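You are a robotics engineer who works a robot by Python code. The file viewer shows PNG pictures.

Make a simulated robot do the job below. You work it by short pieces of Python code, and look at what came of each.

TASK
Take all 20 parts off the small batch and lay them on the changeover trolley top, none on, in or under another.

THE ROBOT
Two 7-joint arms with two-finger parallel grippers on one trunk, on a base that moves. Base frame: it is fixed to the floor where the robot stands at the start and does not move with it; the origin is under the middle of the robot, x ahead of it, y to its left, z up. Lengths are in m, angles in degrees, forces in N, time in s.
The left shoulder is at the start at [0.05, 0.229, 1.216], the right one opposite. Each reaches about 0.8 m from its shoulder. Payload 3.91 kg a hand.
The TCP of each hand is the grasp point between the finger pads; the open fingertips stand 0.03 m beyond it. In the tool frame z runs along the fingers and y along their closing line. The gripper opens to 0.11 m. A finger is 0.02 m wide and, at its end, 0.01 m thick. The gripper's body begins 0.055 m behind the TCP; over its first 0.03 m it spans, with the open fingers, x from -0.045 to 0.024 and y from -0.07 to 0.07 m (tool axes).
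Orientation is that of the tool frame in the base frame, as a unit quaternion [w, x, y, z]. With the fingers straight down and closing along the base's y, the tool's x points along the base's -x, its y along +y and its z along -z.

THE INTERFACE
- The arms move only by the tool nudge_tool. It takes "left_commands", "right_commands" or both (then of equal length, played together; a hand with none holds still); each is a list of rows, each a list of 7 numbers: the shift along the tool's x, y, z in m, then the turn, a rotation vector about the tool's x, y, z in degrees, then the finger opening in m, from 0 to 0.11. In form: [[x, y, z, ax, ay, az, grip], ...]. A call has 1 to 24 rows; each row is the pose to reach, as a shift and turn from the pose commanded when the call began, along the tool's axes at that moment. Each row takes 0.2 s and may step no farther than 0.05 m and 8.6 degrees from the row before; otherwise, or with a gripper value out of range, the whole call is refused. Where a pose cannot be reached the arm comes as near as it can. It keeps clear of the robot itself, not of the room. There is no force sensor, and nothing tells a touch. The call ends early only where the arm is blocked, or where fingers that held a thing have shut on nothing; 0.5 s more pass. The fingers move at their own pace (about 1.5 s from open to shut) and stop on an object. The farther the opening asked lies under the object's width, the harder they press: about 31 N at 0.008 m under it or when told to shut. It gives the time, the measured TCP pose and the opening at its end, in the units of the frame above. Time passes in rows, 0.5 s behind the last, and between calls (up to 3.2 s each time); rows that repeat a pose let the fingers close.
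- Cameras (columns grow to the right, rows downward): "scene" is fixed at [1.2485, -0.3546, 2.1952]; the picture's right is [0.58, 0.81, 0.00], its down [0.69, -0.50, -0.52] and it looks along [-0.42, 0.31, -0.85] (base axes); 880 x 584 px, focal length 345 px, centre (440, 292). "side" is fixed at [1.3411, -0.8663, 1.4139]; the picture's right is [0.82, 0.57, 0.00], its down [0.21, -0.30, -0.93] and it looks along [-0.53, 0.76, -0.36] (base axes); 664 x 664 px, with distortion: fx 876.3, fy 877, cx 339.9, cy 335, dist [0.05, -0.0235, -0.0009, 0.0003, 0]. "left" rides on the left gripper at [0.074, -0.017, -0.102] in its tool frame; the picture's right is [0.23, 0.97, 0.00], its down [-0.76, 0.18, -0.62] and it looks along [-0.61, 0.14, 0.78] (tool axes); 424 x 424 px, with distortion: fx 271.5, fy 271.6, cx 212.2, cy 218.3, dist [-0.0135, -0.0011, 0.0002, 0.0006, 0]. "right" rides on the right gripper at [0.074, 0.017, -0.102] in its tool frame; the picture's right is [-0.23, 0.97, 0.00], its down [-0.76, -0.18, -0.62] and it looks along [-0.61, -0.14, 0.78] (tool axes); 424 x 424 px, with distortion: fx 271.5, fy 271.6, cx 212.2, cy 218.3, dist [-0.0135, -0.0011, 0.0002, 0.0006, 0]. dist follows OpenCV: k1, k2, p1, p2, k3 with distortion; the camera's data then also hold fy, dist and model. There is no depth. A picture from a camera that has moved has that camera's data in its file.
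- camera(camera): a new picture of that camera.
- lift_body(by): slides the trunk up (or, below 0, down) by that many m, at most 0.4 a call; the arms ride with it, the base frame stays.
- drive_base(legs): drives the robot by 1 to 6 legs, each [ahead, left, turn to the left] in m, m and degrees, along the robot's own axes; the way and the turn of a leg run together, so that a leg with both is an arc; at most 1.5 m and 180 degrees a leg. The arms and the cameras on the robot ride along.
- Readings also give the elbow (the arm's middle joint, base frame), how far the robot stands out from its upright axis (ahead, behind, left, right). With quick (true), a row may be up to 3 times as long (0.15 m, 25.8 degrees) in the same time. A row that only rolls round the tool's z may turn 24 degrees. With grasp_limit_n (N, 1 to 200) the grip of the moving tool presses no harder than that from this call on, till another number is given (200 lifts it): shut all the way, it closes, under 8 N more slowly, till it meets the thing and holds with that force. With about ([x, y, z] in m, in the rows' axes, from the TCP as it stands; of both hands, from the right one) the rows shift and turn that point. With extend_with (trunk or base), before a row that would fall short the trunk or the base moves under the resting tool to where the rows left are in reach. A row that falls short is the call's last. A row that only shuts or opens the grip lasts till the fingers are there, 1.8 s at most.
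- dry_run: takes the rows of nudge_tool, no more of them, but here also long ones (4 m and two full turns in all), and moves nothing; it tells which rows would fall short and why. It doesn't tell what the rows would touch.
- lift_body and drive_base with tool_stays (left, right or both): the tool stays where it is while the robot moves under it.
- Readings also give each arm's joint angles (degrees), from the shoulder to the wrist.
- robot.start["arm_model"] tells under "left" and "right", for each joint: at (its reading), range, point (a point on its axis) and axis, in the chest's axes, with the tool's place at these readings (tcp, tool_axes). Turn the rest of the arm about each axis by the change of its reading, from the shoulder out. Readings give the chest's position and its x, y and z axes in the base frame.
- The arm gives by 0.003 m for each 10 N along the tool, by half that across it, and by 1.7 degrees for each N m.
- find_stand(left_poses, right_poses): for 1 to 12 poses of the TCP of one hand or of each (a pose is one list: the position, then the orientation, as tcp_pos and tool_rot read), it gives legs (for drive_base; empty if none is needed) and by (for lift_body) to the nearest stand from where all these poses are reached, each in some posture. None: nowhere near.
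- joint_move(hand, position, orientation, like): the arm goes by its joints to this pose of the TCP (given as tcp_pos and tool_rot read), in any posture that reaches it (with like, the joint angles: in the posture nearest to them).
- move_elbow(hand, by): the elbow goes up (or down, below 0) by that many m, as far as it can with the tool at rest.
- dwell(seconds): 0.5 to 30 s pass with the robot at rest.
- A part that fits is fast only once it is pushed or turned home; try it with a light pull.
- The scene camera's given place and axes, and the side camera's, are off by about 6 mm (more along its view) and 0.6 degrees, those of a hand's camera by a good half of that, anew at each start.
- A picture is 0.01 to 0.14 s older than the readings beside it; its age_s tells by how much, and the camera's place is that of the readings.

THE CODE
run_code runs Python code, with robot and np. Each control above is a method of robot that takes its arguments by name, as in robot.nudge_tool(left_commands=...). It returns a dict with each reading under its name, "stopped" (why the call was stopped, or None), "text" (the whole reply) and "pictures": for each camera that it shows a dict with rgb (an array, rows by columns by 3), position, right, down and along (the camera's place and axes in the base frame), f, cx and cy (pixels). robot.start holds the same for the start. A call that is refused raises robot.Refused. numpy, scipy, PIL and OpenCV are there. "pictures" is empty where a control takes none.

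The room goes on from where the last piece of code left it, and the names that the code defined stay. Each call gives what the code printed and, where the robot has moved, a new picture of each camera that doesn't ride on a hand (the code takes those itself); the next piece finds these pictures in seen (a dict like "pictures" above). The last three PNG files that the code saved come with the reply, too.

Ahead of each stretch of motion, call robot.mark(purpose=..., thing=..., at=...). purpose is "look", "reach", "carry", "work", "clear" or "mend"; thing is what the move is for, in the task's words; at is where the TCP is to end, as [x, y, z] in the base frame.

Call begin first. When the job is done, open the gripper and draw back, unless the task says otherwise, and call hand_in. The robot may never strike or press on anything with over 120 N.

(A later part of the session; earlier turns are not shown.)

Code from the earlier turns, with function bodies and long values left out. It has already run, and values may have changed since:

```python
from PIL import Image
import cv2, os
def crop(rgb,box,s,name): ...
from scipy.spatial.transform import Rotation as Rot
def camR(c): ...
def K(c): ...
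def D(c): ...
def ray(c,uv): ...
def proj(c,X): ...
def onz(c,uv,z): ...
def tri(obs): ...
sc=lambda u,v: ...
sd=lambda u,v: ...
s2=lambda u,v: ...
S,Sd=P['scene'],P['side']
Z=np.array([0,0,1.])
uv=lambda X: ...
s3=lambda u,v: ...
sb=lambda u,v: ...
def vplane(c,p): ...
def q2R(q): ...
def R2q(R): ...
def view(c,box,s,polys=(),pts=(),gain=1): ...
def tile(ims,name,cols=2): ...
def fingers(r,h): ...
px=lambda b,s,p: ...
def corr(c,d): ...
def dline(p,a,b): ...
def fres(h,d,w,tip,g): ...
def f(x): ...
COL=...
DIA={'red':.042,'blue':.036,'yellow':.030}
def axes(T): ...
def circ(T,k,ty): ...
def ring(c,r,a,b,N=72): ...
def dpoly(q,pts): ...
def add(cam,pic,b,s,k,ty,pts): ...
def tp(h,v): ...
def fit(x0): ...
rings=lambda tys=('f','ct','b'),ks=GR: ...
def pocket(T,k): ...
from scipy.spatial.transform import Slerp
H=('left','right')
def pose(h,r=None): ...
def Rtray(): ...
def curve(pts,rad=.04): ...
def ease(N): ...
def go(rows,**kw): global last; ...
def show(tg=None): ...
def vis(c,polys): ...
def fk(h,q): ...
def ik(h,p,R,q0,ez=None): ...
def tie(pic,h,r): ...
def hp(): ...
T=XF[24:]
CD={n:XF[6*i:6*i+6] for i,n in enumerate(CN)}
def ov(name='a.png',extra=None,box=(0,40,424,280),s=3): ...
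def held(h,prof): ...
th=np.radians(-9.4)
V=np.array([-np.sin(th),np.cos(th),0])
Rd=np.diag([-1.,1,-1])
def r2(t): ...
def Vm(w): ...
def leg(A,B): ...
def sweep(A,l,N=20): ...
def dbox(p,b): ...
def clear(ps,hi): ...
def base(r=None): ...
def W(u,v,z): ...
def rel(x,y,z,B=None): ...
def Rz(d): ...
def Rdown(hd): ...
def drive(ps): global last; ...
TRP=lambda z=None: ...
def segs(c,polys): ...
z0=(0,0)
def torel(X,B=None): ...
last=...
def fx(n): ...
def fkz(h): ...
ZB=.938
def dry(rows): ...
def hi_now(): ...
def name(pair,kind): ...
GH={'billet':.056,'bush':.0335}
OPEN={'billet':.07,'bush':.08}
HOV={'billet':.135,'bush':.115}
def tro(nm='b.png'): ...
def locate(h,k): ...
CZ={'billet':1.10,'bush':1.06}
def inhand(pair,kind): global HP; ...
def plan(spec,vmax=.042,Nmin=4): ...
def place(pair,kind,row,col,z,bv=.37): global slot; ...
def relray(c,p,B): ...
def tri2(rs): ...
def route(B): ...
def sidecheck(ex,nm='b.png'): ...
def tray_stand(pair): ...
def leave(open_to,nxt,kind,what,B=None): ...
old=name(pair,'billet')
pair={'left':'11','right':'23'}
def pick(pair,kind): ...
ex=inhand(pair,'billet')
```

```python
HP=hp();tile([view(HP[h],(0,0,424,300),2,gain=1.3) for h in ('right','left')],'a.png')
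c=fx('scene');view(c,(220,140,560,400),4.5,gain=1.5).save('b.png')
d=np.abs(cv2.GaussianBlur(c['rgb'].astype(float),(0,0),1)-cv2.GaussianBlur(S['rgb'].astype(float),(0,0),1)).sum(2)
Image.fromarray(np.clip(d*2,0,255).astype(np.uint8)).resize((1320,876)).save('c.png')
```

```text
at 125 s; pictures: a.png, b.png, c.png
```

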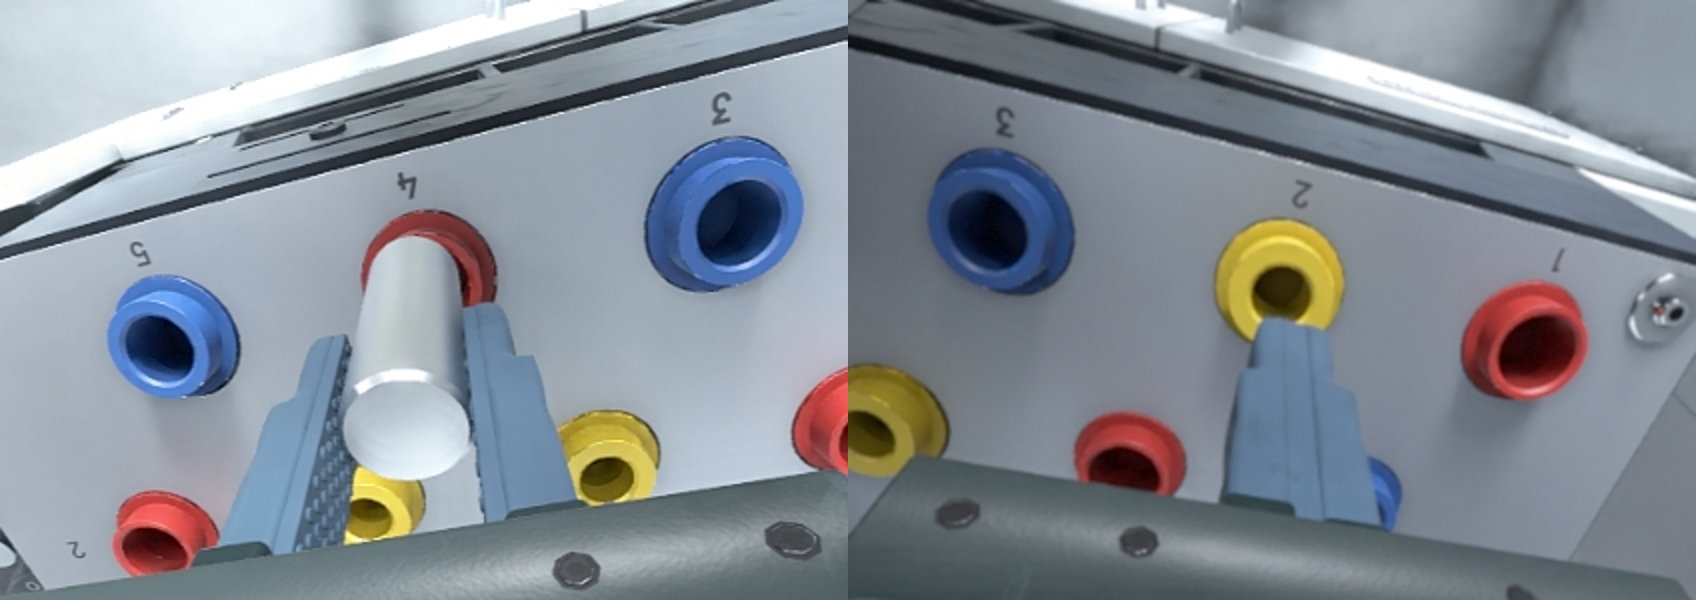

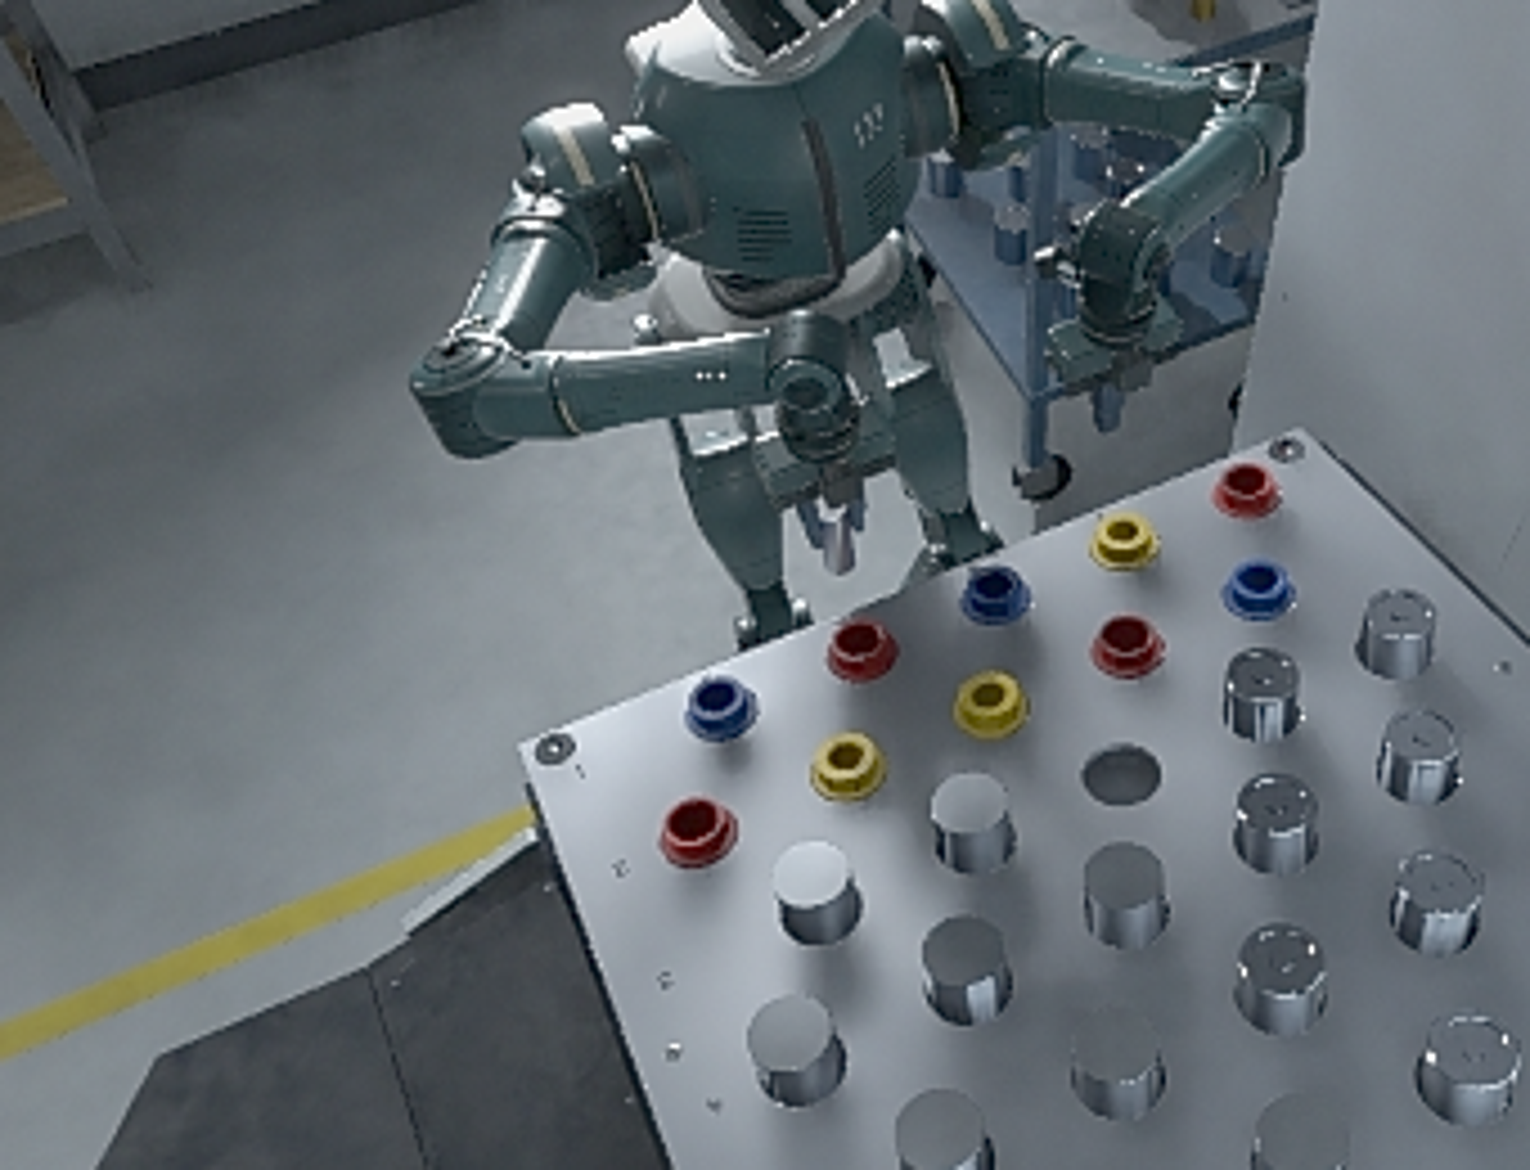

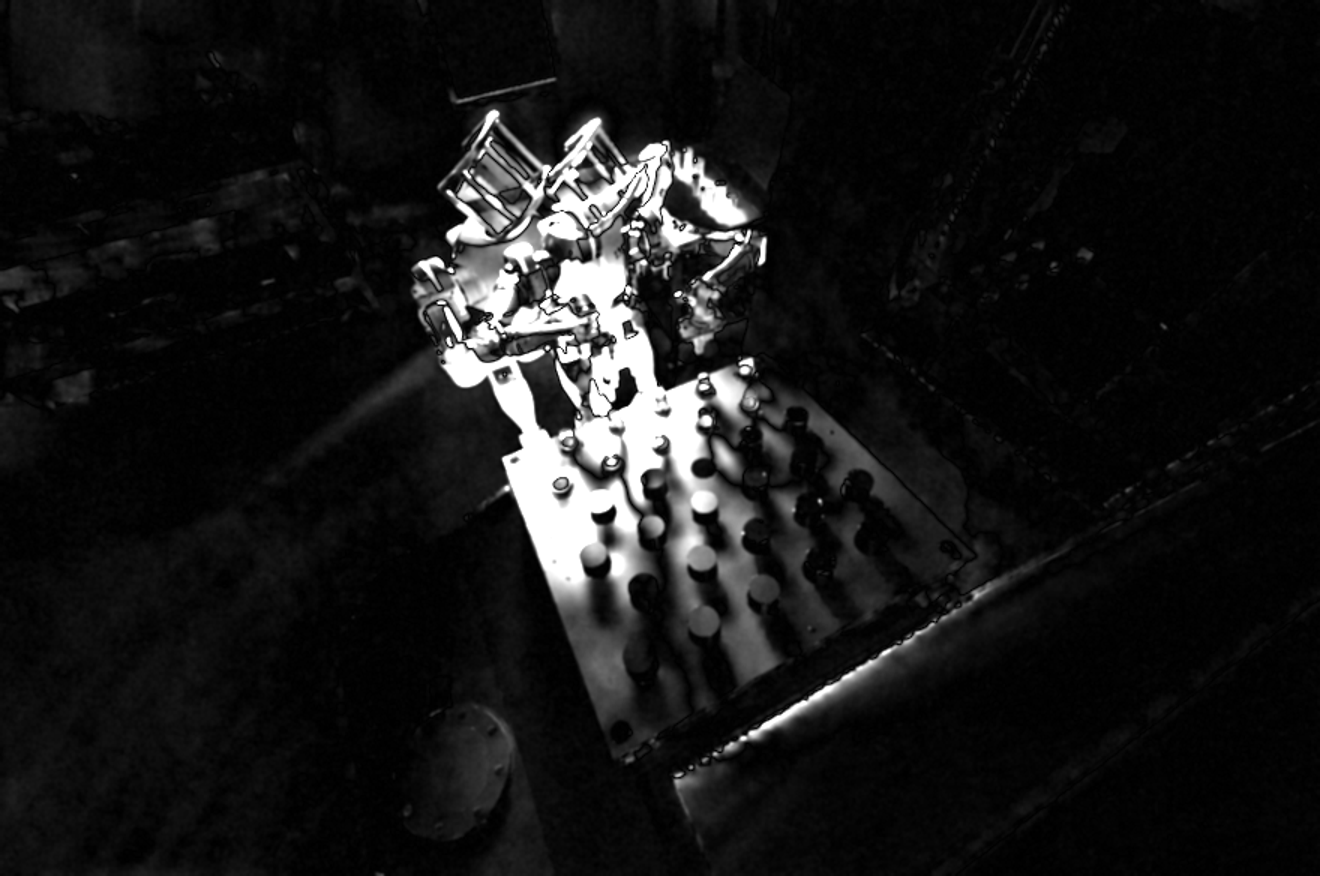

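```python
def Rax(ax,d): return Rot.from_rotvec(np.array(ax)*np.radians(d)).as_matrix()
Rl=Rax(V,30)@Rdown(0);print(uv(Rl[:,2]))
E=W(.35,.50,1.06)
rows=plan({'left':dict(pts=[E],R=Rl,grip=.10)})
d=robot.dry_run(left_commands=rows['left'])['text'];print(d)
C0=np.array([0,0,last['chest position'][2]])
q,err=ik('left',torel(E)-C0,Rz(-base()[2]-np.degrees(th))@Rl,np.array(last['left_joint angles']));print(q.round(0),err,fk('left',q)[2][3])
```

```text
[-0.5   -0.    -0.866]
every row is in reach
[ 102.   54.  -90.  104.  -56.  115. -122.] 0.000546900639553094 [0.2429 0.4693 0.0393]
at 125 s; pictures: scene, side
```

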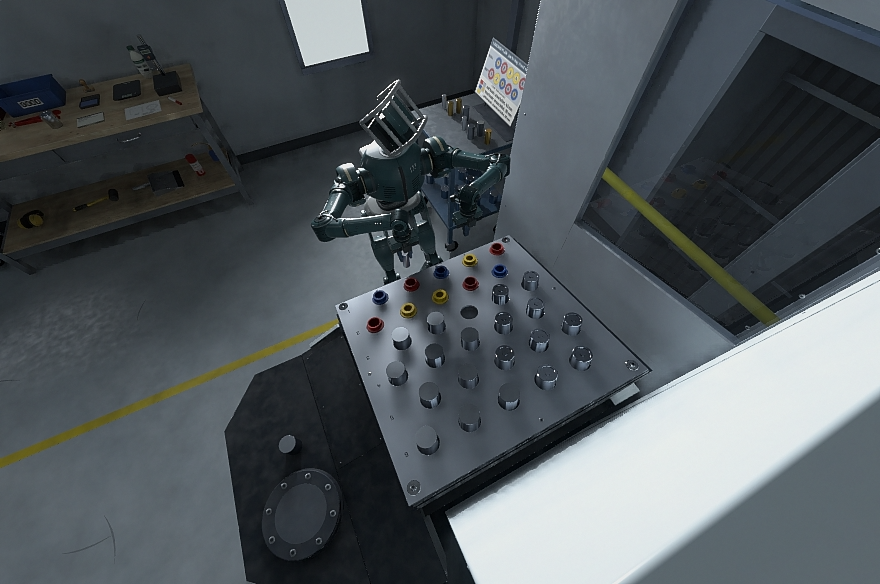

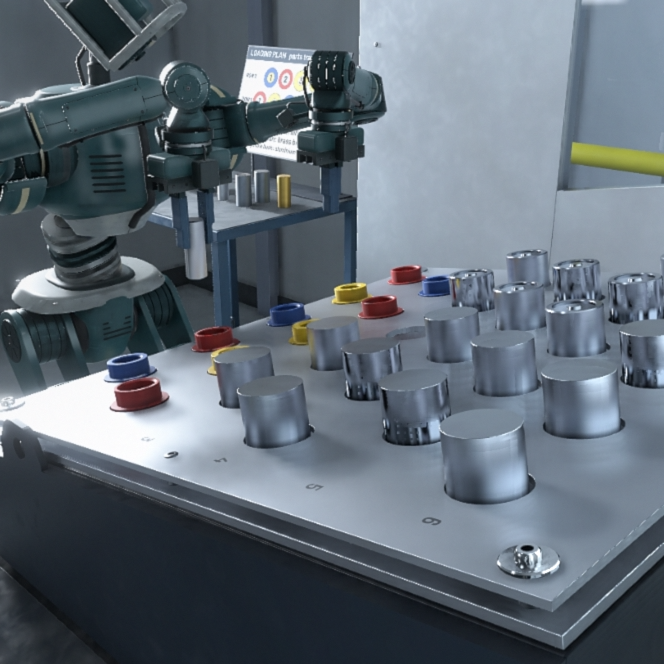

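```python
robot.mark(purpose='mend',thing='steel billet that fell, to find it on the floor',at=E.tolist())
go(rows);show();print(last['left_joint angles'])
HP=hp();F1=corr(HP['left'],CD['left']);view(F1,(0,0,424,300),3.4,gain=1.2).save('a.png')
```

```text
left [0.4289 0.4333 1.0604] uv [0.3524 0.4975 1.0604] gap 0.1004 z [-0.4936  0.0773 -0.8662] 
right [0.4759 0.0305 1.1008] uv [0.4645 0.1078 1.1008] gap 0.0292 z [ 0.0081  0.0013 -1.    ] 
t 127.8 [0.0358, 0.2471, -9.6] [0.515, 0.295, 0.533, 0.448] [0.0365, 0.2456, 1.145]
[112.1, 53.1, -104.1, 103.6, -52.7, 109.5, -126.7]
at 128 s; pictures: scene, side, a.png
```

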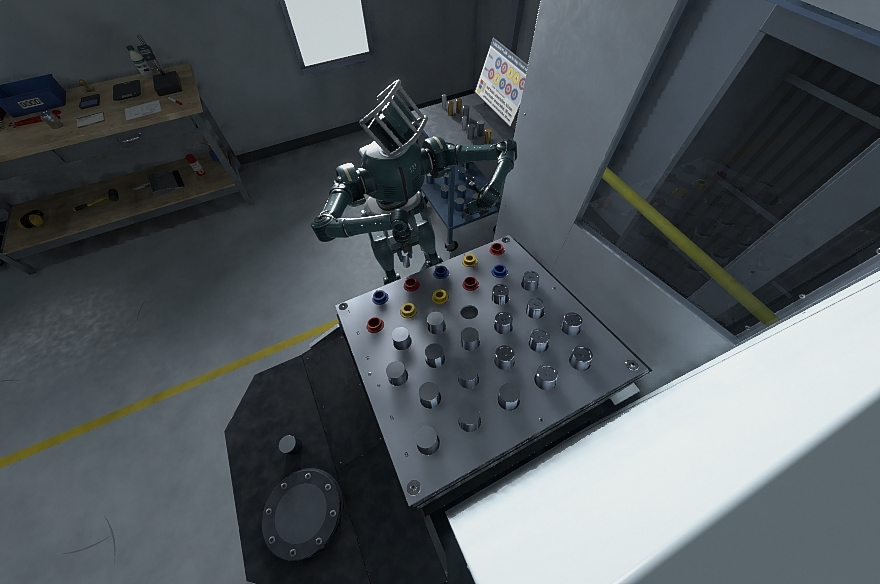

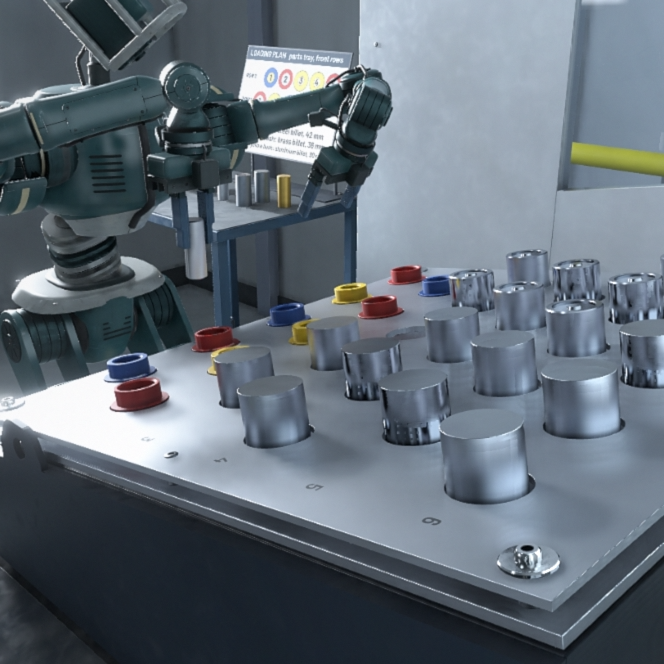

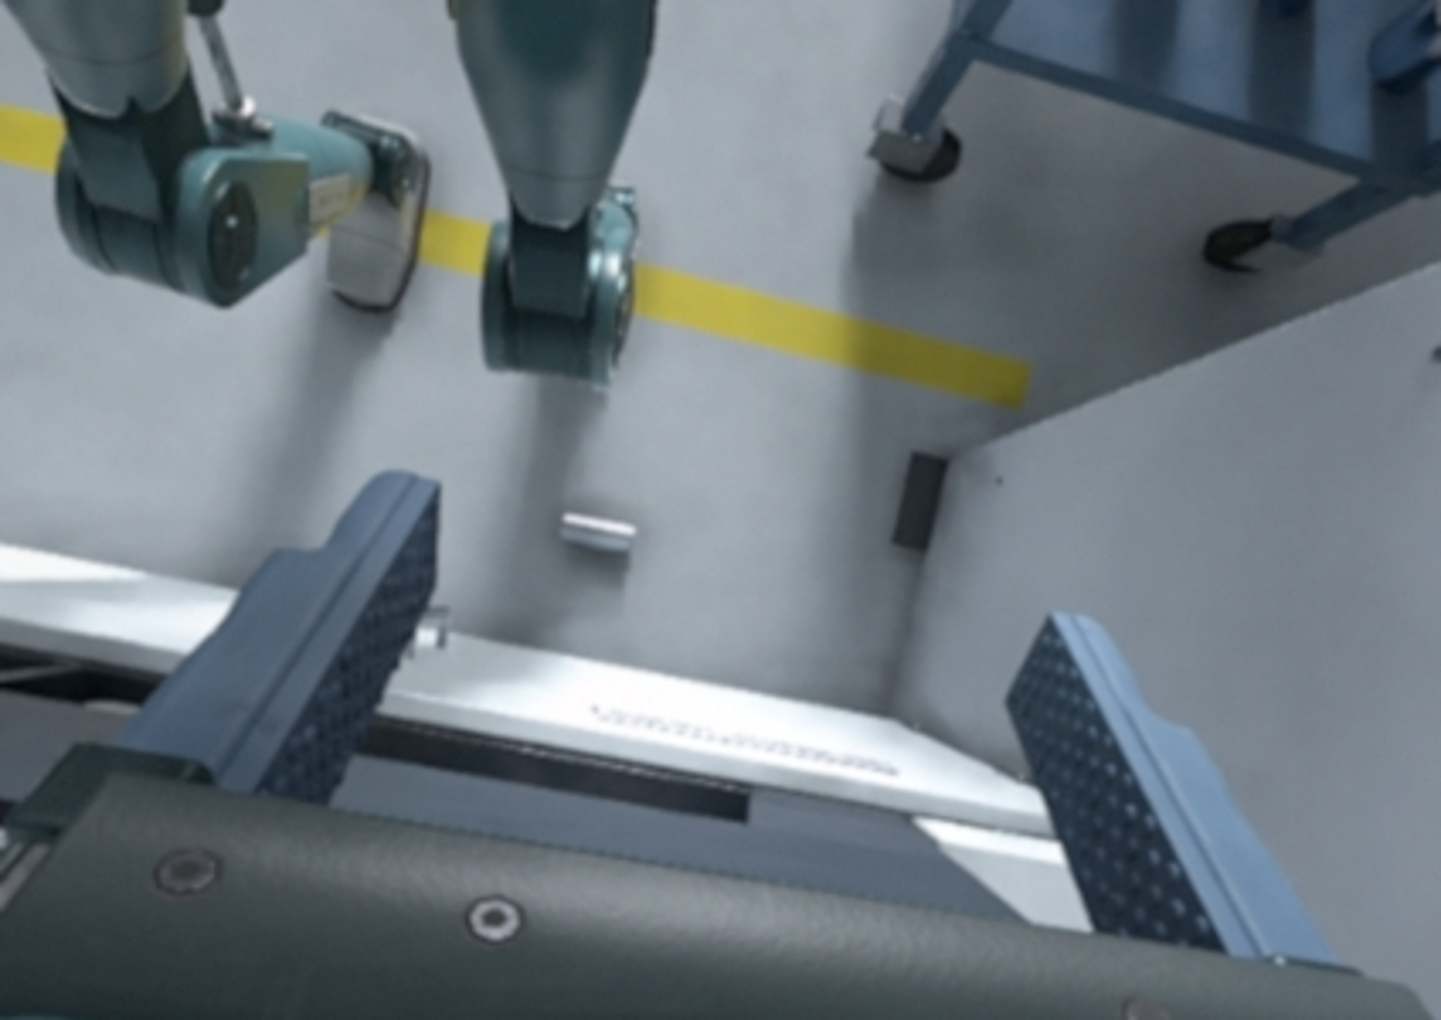

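```python
e1,e2=[onz(F1,px(z0,3.4,p),.021) for p in[(561,526),(634,540)]];print(uv(e1),uv(e2),np.linalg.norm(e1-e2));FB=(e1+e2)/2
print('knee L',[uv(onz(F1,px(z0,3.4,(545,376)),z)) for z in(.35,.42,.5)],'toe R',uv(onz(F1,px(z0,3.4,(365,312)),.0)),'heel',uv(onz(F1,px(z0,3.4,(375,118)),.0)))
c=corr(hp()['left'],CD['left']);tile([view(F1,(150,135,205,180),10),view(c,(150,135,205,180),10)],'a.png')
for h in H:
  for hd in(90,-90):
    for tilt in (0,20,35):
        R=Rax(V,-tilt)@Rdown(hd)
        r=robot.find_stand(**{h+'_poses':[[float(x) for x in list(FB+Z*.018)+R2q(R)]]});print(h,hd,tilt,r['legs'],r['by'])
```

```text
[0.278  0.3858 0.021 ] [0.276  0.4759 0.021 ] 0.09003613748922658
knee L [array([0.1749, 0.3761, 0.35  ]), array([0.1887, 0.3846, 0.42  ]), array([0.2045, 0.3943, 0.5   ])] toe R [0.0814 0.1164 0.    ] heel [-0.1308  0.0954 -0.    ]
left 90 0 None None
left 90 20 None None
left 90 35 None None
left -90 0 None None
left -90 20 None None
left -90 35 None None
right 90 0 None None
right 90 20 None None
right 90 35 None None
right -90 0 None None
right -90 20 None None
right -90 35 None None
at 128 s; pictures: scene, side, a.png
```

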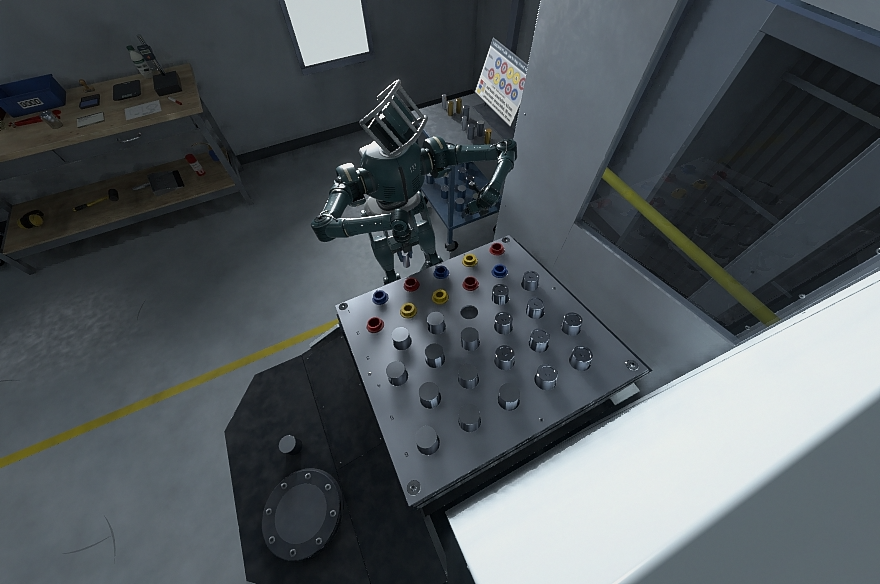

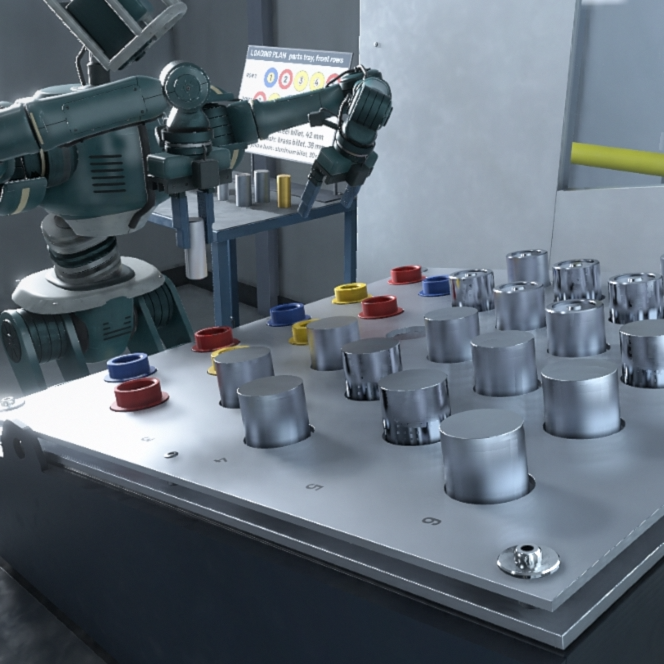

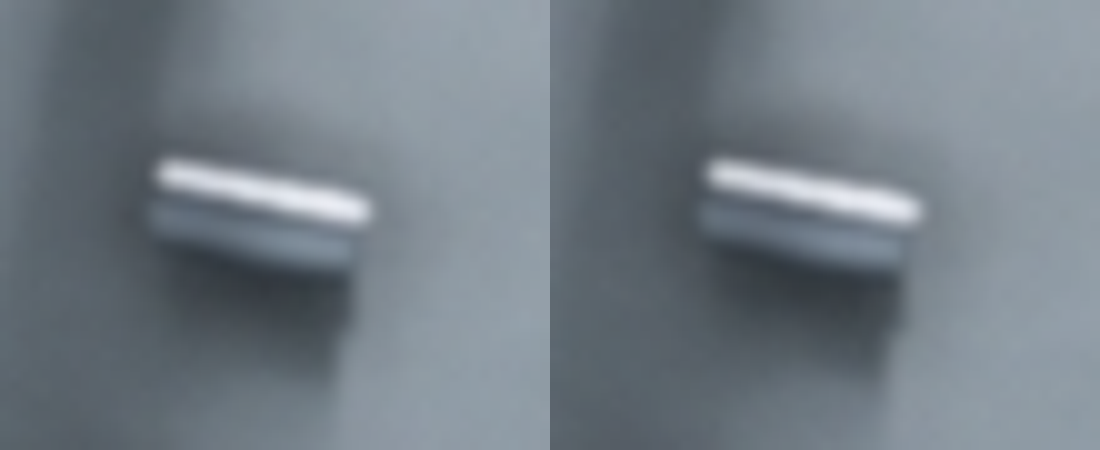

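```python
def row_to(h,p,R,g):
    p0,R0=pose(h);return [float(x) for x in list(R0.T@(p-p0))+list(Rot.from_matrix(R0.T@R).as_rotvec(degrees=True))+[g]]
for x,y in[(.08,.36),(.08,.40),(.08,.44),(.08,.47),(.16,.40),(.22,.36),(.28,.25)]:
  for hd in(0,-40):
    d=robot.dry_run(left_commands=[row_to('left',rel(.2,.5,.7),Rdown(hd),.07),row_to('left',rel(x,y,.04),Rdown(hd),.07)])['text'];print(x,y,hd,d)
```

```text
0.08 0.36 0 left hand would fall short: row 2 (row 2: joint 3 at its end (1 is at the shoulder); short by 0.361 m and 0.0 degrees; the last pose is in reach with the trunk moved by -0.35 m; with extend_with the robot looks for a place from which the rows are in reach)
0.08 0.36 -40 left hand would fall short: row 1, 2 (row 1: joint 7 at its end (1 is at the shoulder); short by 0.171 m and 18.0 degrees; the last pose is in reach with the trunk moved by -0.35 m; with extend_with the robot looks for a place from which the rows are in reach)
0.08 0.4 0 left hand would fall short: row 2 (row 2: joint 3 at its end (1 is at the shoulder); short by 0.364 m and 0.0 degrees; the last pose is in reach with the trunk moved by -0.35 m; with extend_with the robot looks for a place from which the rows are in reach)
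0.08 0.4 -40 left hand would fall short: row 1, 2 (row 1: joint 7 at its end (1 is at the shoulder); short by 0.171 m and 18.0 degrees; the last pose is in reach with the trunk moved by -0.35 m; with extend_with the robot looks for a place from which the rows are in reach)
0.08 0.44 0 left hand would fall short: row 2 (row 2: joint 3 at its end (1 is at the shoulder); short by 0.37 m and 0.0 degrees; the last pose is in reach with the trunk moved by -0.35 m; with extend_with the robot looks for a place from which the rows are in reach)
0.08 0.44 -40 left hand would fall short: row 1, 2 (row 1: joint 7 at its end (1 is at the shoulder); short by 0.171 m and 18.0 degrees; the last pose is in reach with the trunk moved by -0.35 m; with extend_with the robot looks for a place from which the rows are in reach)
0.08 0.47 0 left hand would fall short: row 2 (row 2: joint 3 at its end (1 is at the shoulder); short by 0.375 m and 0.0 degrees; no clear posture reaches the last pose from here; with extend_with the robot looks for a place from which the rows are in reach)
0.08 0.47 -40 left hand would fall short: row 1, 2 (row 1: joint 7 at its end (1 is at the shoulder); short by 0.171 m and 18.0 degrees; no clear posture reaches the last pose from here; with extend_with the robot looks for a place from which the rows are in reach)
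0.16 0.4 0 left hand would fall short: row 2 (row 2: joint 3 at its end (1 is at the shoulder); short by 0.368 m and 0.0 degrees; the last pose is in reach with the trunk moved by -0.35 m; with extend_with the robot looks for a place from which the rows are in reach)
0.16 0.4 -40 left hand would fall short: row 1, 2 (row 1: joint 7 at its end (1 is at the shoulder); short by 0.171 m and 18.0 degrees; the last pose is in reach with the trunk moved by -0.35 m; with extend_with the robot looks for a place from which the rows are in reach)
0.22 0.36 0 left hand would fall short: row 2 (row 2: joint 3, 5 at its end (1 is at the shoulder); short by 0.371 m and 0.0 degrees; the last pose is in reach with the trunk moved by -0.35 m; with extend_with the robot looks for a place from which the rows are in reach)
0.22 0.36 -40 left hand would fall short: row 1, 2 (row 1: joint 7 at its end (1 is at the shoulder); short by 0.171 m and 18.0 degrees; the last pose is in reach with the trunk moved by -0.35 m; with extend_with the robot looks for a place from which the rows are in reach)
0.28 0.25 0 left hand would fall short: row 2 (row 2: joint 7 at its end (1 is at the shoulder); short by 0.402 m and 0.0 degrees; no clear posture reaches the last pose from here; with extend_with the robot looks for a place from which the rows are in reach)
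0.28 0.25 -40 left hand would fall short: row 1, 2 (row 1: joint 7 at its end (1 is at the shoulder); short by 0.171 m and 18.0 degrees; no clear posture reaches the last pose from here; with extend_with the robot looks for a place from which the rows are in reach)
at 128 s; pictures: scene, side
```

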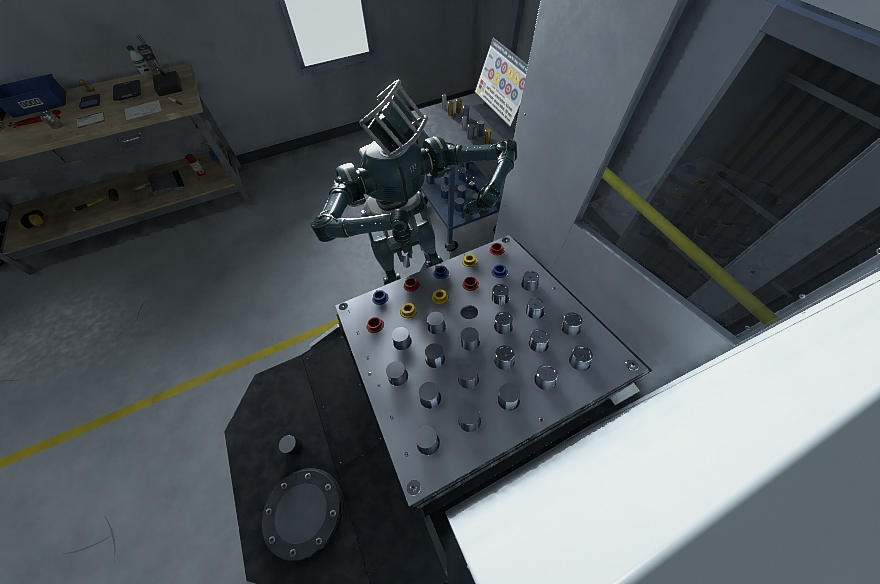

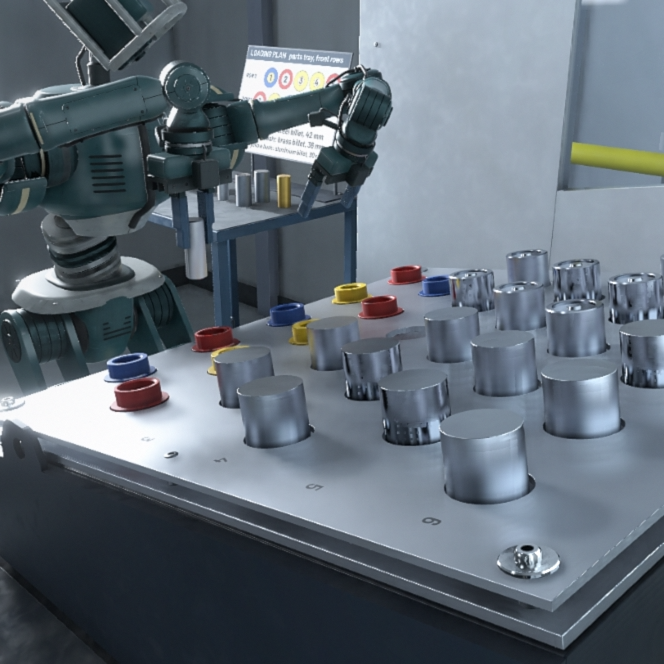

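```python
for hd in(-55,-45,125):
  for via in [(.25,.40,.85),(.32,.36,.75),(.2,.45,.8),(.36,.33,.7)]:
    try:
        rows=plan({'left':dict(pts=[rel(*via),rel(.15,.40,.52)],R=Rdown(hd),grip=.08,rad=.12,r0=0 if hd>0 else .3)},vmax=.048)
    except Exception as e_: print(hd,via,e_);continue
    r=rows['left']+[row_to('left',rel(.15,.40,.402),Rdown(hd),.08)]
    print(hd,via,len(r),robot.dry_run(left_commands=r)['text'][:150])
for hd in(-55,125):
    q=np.array(last['left_joint angles']);p0,R0=fk('left',q)[:2];c,s=curve([p0+C0,(.32,.36,.75),(.15,.4,.52),(.15,.4,.402)],.12)
    sl=Slerp([0,1],Rot.from_matrix([R0,Rz(hd)@Rd]))
    for t in np.linspace(0,1,31):
        p=np.array([np.interp(t*s[-1],s,c[:,i]) for i in range(3)]);q,err=ik('left',p-C0,sl(min(1,t/.85)).as_matrix(),q)
        if round(t*30)%5==0: print(hd,p.round(2),q.round(0),round(err,1),uv(rel(*(fk('left',q)[2][3]+C0),(-.075,.189,-35))).round(2),uv(rel(*p,(-.075,.189,-35))).round(2))
```

```text
-55 (0.25, 0.4, 0.85) 21 every row is in reach
-55 (0.32, 0.36, 0.75) 21 every row is in reach
-55 (0.2, 0.45, 0.8) 21 every row is in reach
-55 (0.36, 0.33, 0.7) 21 every row is in reach
-45 (0.25, 0.4, 0.85) 19 every row is in reach
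-45 (0.32, 0.36, 0.75) 19 every row is in reach
-45 (0.2, 0.45, 0.8) 18 every row is in reach
-45 (0.36, 0.33, 0.7) 18 every row is in reach
125 (0.25, 0.4, 0.85) 22 every row is in reach
125 (0.32, 0.36, 0.75) 22 every row is in reach
125 (0.2, 0.45, 0.8) 22 every row is in reach
125 (0.36, 0.33, 0.7) 22 every row is in reach
-55 [0.36 0.25 1.06] [ 112.   53. -104.  104.  -53.  110. -127.] 0.0 [0.39 0.43 1.22] [0.36 0.19 1.06]
-55 [0.34 0.29 0.95] [ 102.   62. -110.  112.  -71.   97. -143.] 0.0 [0.38 0.47 1.17] [0.37 0.23 0.95]
-55 [0.33 0.33 0.83] [  91.   67. -117.  112.  -89.   81. -158.] 0.0 [0.37 0.5  1.14] [0.38 0.27 0.83]
-55 [0.29 0.36 0.72] [  78.   69. -124.  109. -105.   61. -167.] 0.0 [0.36 0.51 1.11] [0.37 0.32 0.72]
-55 [0.23 0.38 0.62] [  62.   66. -130.  103. -125.   39. -165.] 0.0 [0.35 0.51 1.07] [0.33 0.37 0.62]
-55 [0.17 0.4  0.52] [  38.   58. -123.   84. -153.   21. -152.] 0.0 [0.33 0.5  1.  ] [0.29 0.42 0.52]
-55 [0.15 0.4  0.4 ] [  22.   33. -126.   39. -151.    0. -144.] 0.0 [0.26 0.42 0.89] [0.28 0.43 0.4 ]
125 [0.36 0.25 1.06] [ 112.   53. -104.  104.  -53.  110. -127.] 0.0 [0.39 0.43 1.22] [0.36 0.19 1.06]
125 [0.34 0.29 0.95] [ 104.   64. -112.  110.  -66.   93. -112.] 0.0 [0.37 0.49 1.17] [0.37 0.23 0.95]
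125 [0.33 0.33 0.83] [  94.   71. -120.  109.  -78.   74.  -97.] 0.0 [0.36 0.51 1.14] [0.38 0.27 0.83]
125 [0.29 0.36 0.72] [  81.   72. -127.  105.  -90.   52.  -76.] 0.0 [0.35 0.53 1.12] [0.37 0.32 0.72]
125 [0.23 0.38 0.62] [  63.   69. -130.  100. -113.   29.  -37.] 0.0 [0.35 0.52 1.08] [0.33 0.37 0.62]
125 [0.17 0.4  0.52] [  30.   60. -111.   84. -148.   22.   13.] 0.0 [0.31 0.52 0.99] [0.29 0.42 0.52]
125 [0.15 0.4  0.4 ] [  22.   33. -126.   39. -138.    1.   22.] 0.0 [0.26 0.42 0.89] [0.28 0.43 0.4 ]
at 128 s; pictures: scene, side
```

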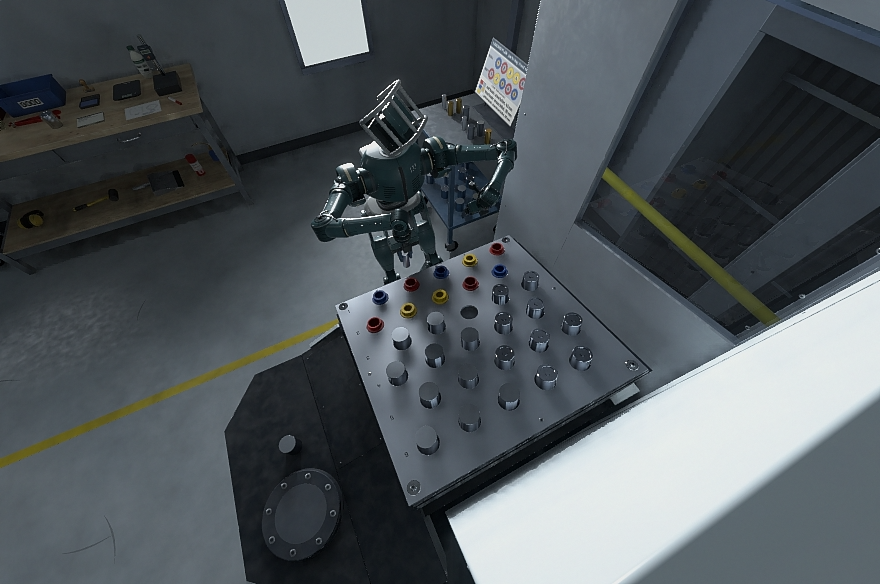

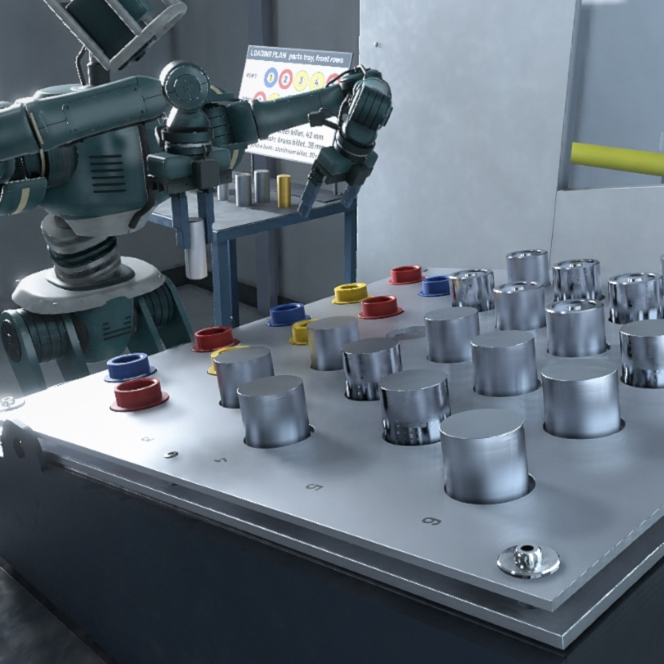

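```python
robot.mark(purpose='mend',thing='steel billet that fell to the floor',at=(FB+Z*.017).tolist())
drive([(-.20,.17,-35)])
assert not last['stopped']
rows=plan({'left':dict(pts=[rel(.32,.36,.75),rel(.15,.40,.48)],R=Rdown(-90),grip=.08,rad=.12,r0=.3)},vmax=.046)
dry(rows);go(rows);show();print(last['left_joint angles'],uv(np.array(last['left_elbow'])))
HP=hp();F2=corr(HP['left'],CD['left']);view(F2,(0,0,424,300),3,[np.array([e1,e2])],gain=1.2).save('a.png')
```

```text
base [ -0.199   0.169 -35.017] asked [ -0.2    0.17 -35.  ] t 130.2
left [0.2187 0.3811 0.4806] uv [0.1535 0.4117 0.4806] gap 0.0808 z [-0.0013  0.0015 -1.    ] 
right [ 0.0667 -0.2286  1.0995] uv [ 0.1031 -0.2146  1.0995] gap 0.0292 z [ 0.0056 -0.0023 -1.    ] 
t 135.3 [-0.1711, 0.2028, -44.4] [0.515, 0.295, 0.532, 0.448] [-0.1691, 0.1998, 1.1462]
[28.9, 52.6, -118.1, 72.4, -158.4, 15.7, -149.2] [0.1782 0.4708 0.9641]
at 135 s; pictures: scene, side, a.png
```

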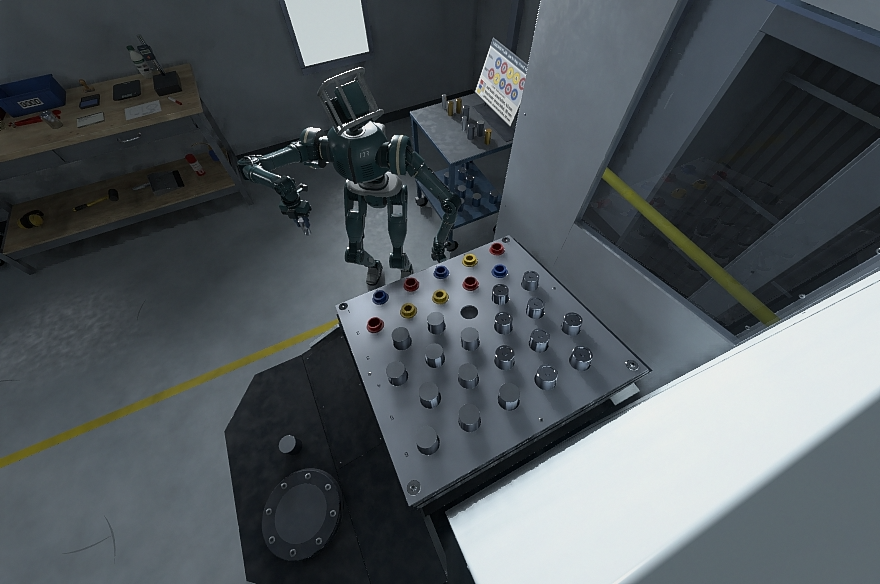

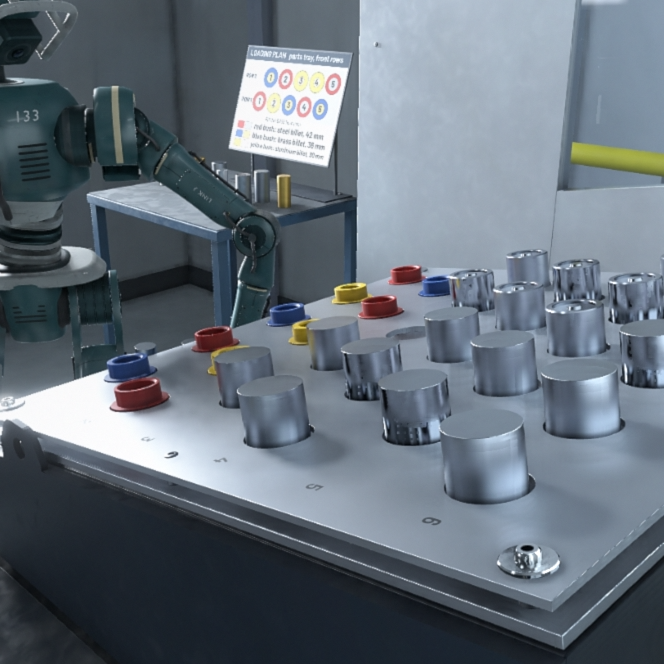

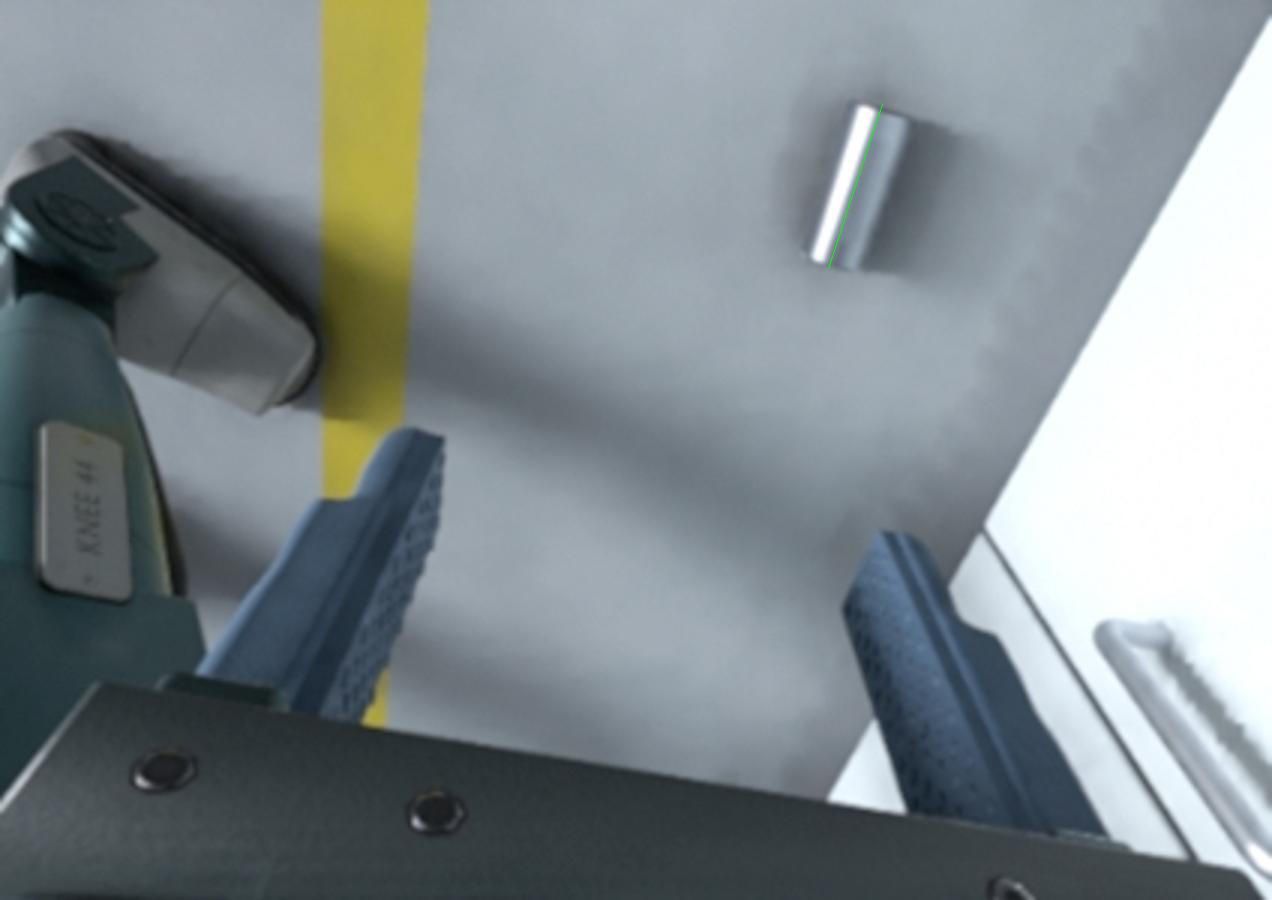

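```python
print(last['trunk travel left (down, up)'])
last=robot.lift_body(by=-.36);show();print(last['stopped'],last['trunk travel left (down, up)'])
HP=hp();F3=corr(HP['left'],CD['left']);view(F3,(0,0,424,300),3,[np.array([e1,e2])],gain=1.2).save('a.png')
fp=np.array([rel(x,y,.27) for x,y in [[.34,.2],[.34,-.2],[-.29,-.2],[-.29,.2],[.34,.2]]])
view(fx('scene'),(290,130,480,330),5,[fp],gain=1.6).save('b.png')
```

```text
[-0.366, 0.137]
left [0.2194 0.3804 0.121 ] uv [0.1543 0.4111 0.121 ] gap 0.0808 z [-0.0013  0.0015 -1.    ] 
right [ 0.0671 -0.2293  0.7409] uv [ 0.1036 -0.2153  0.7409] gap 0.0292 z [ 0.0056 -0.0023 -1.    ] 
t 140.1 [-0.1711, 0.2028, -44.4] [0.516, 0.295, 0.532, 0.448] [-0.1703, 0.1996, 0.7857]
None [-0.006, 0.497]
at 140 s; pictures: scene, side, a.png, b.png
```

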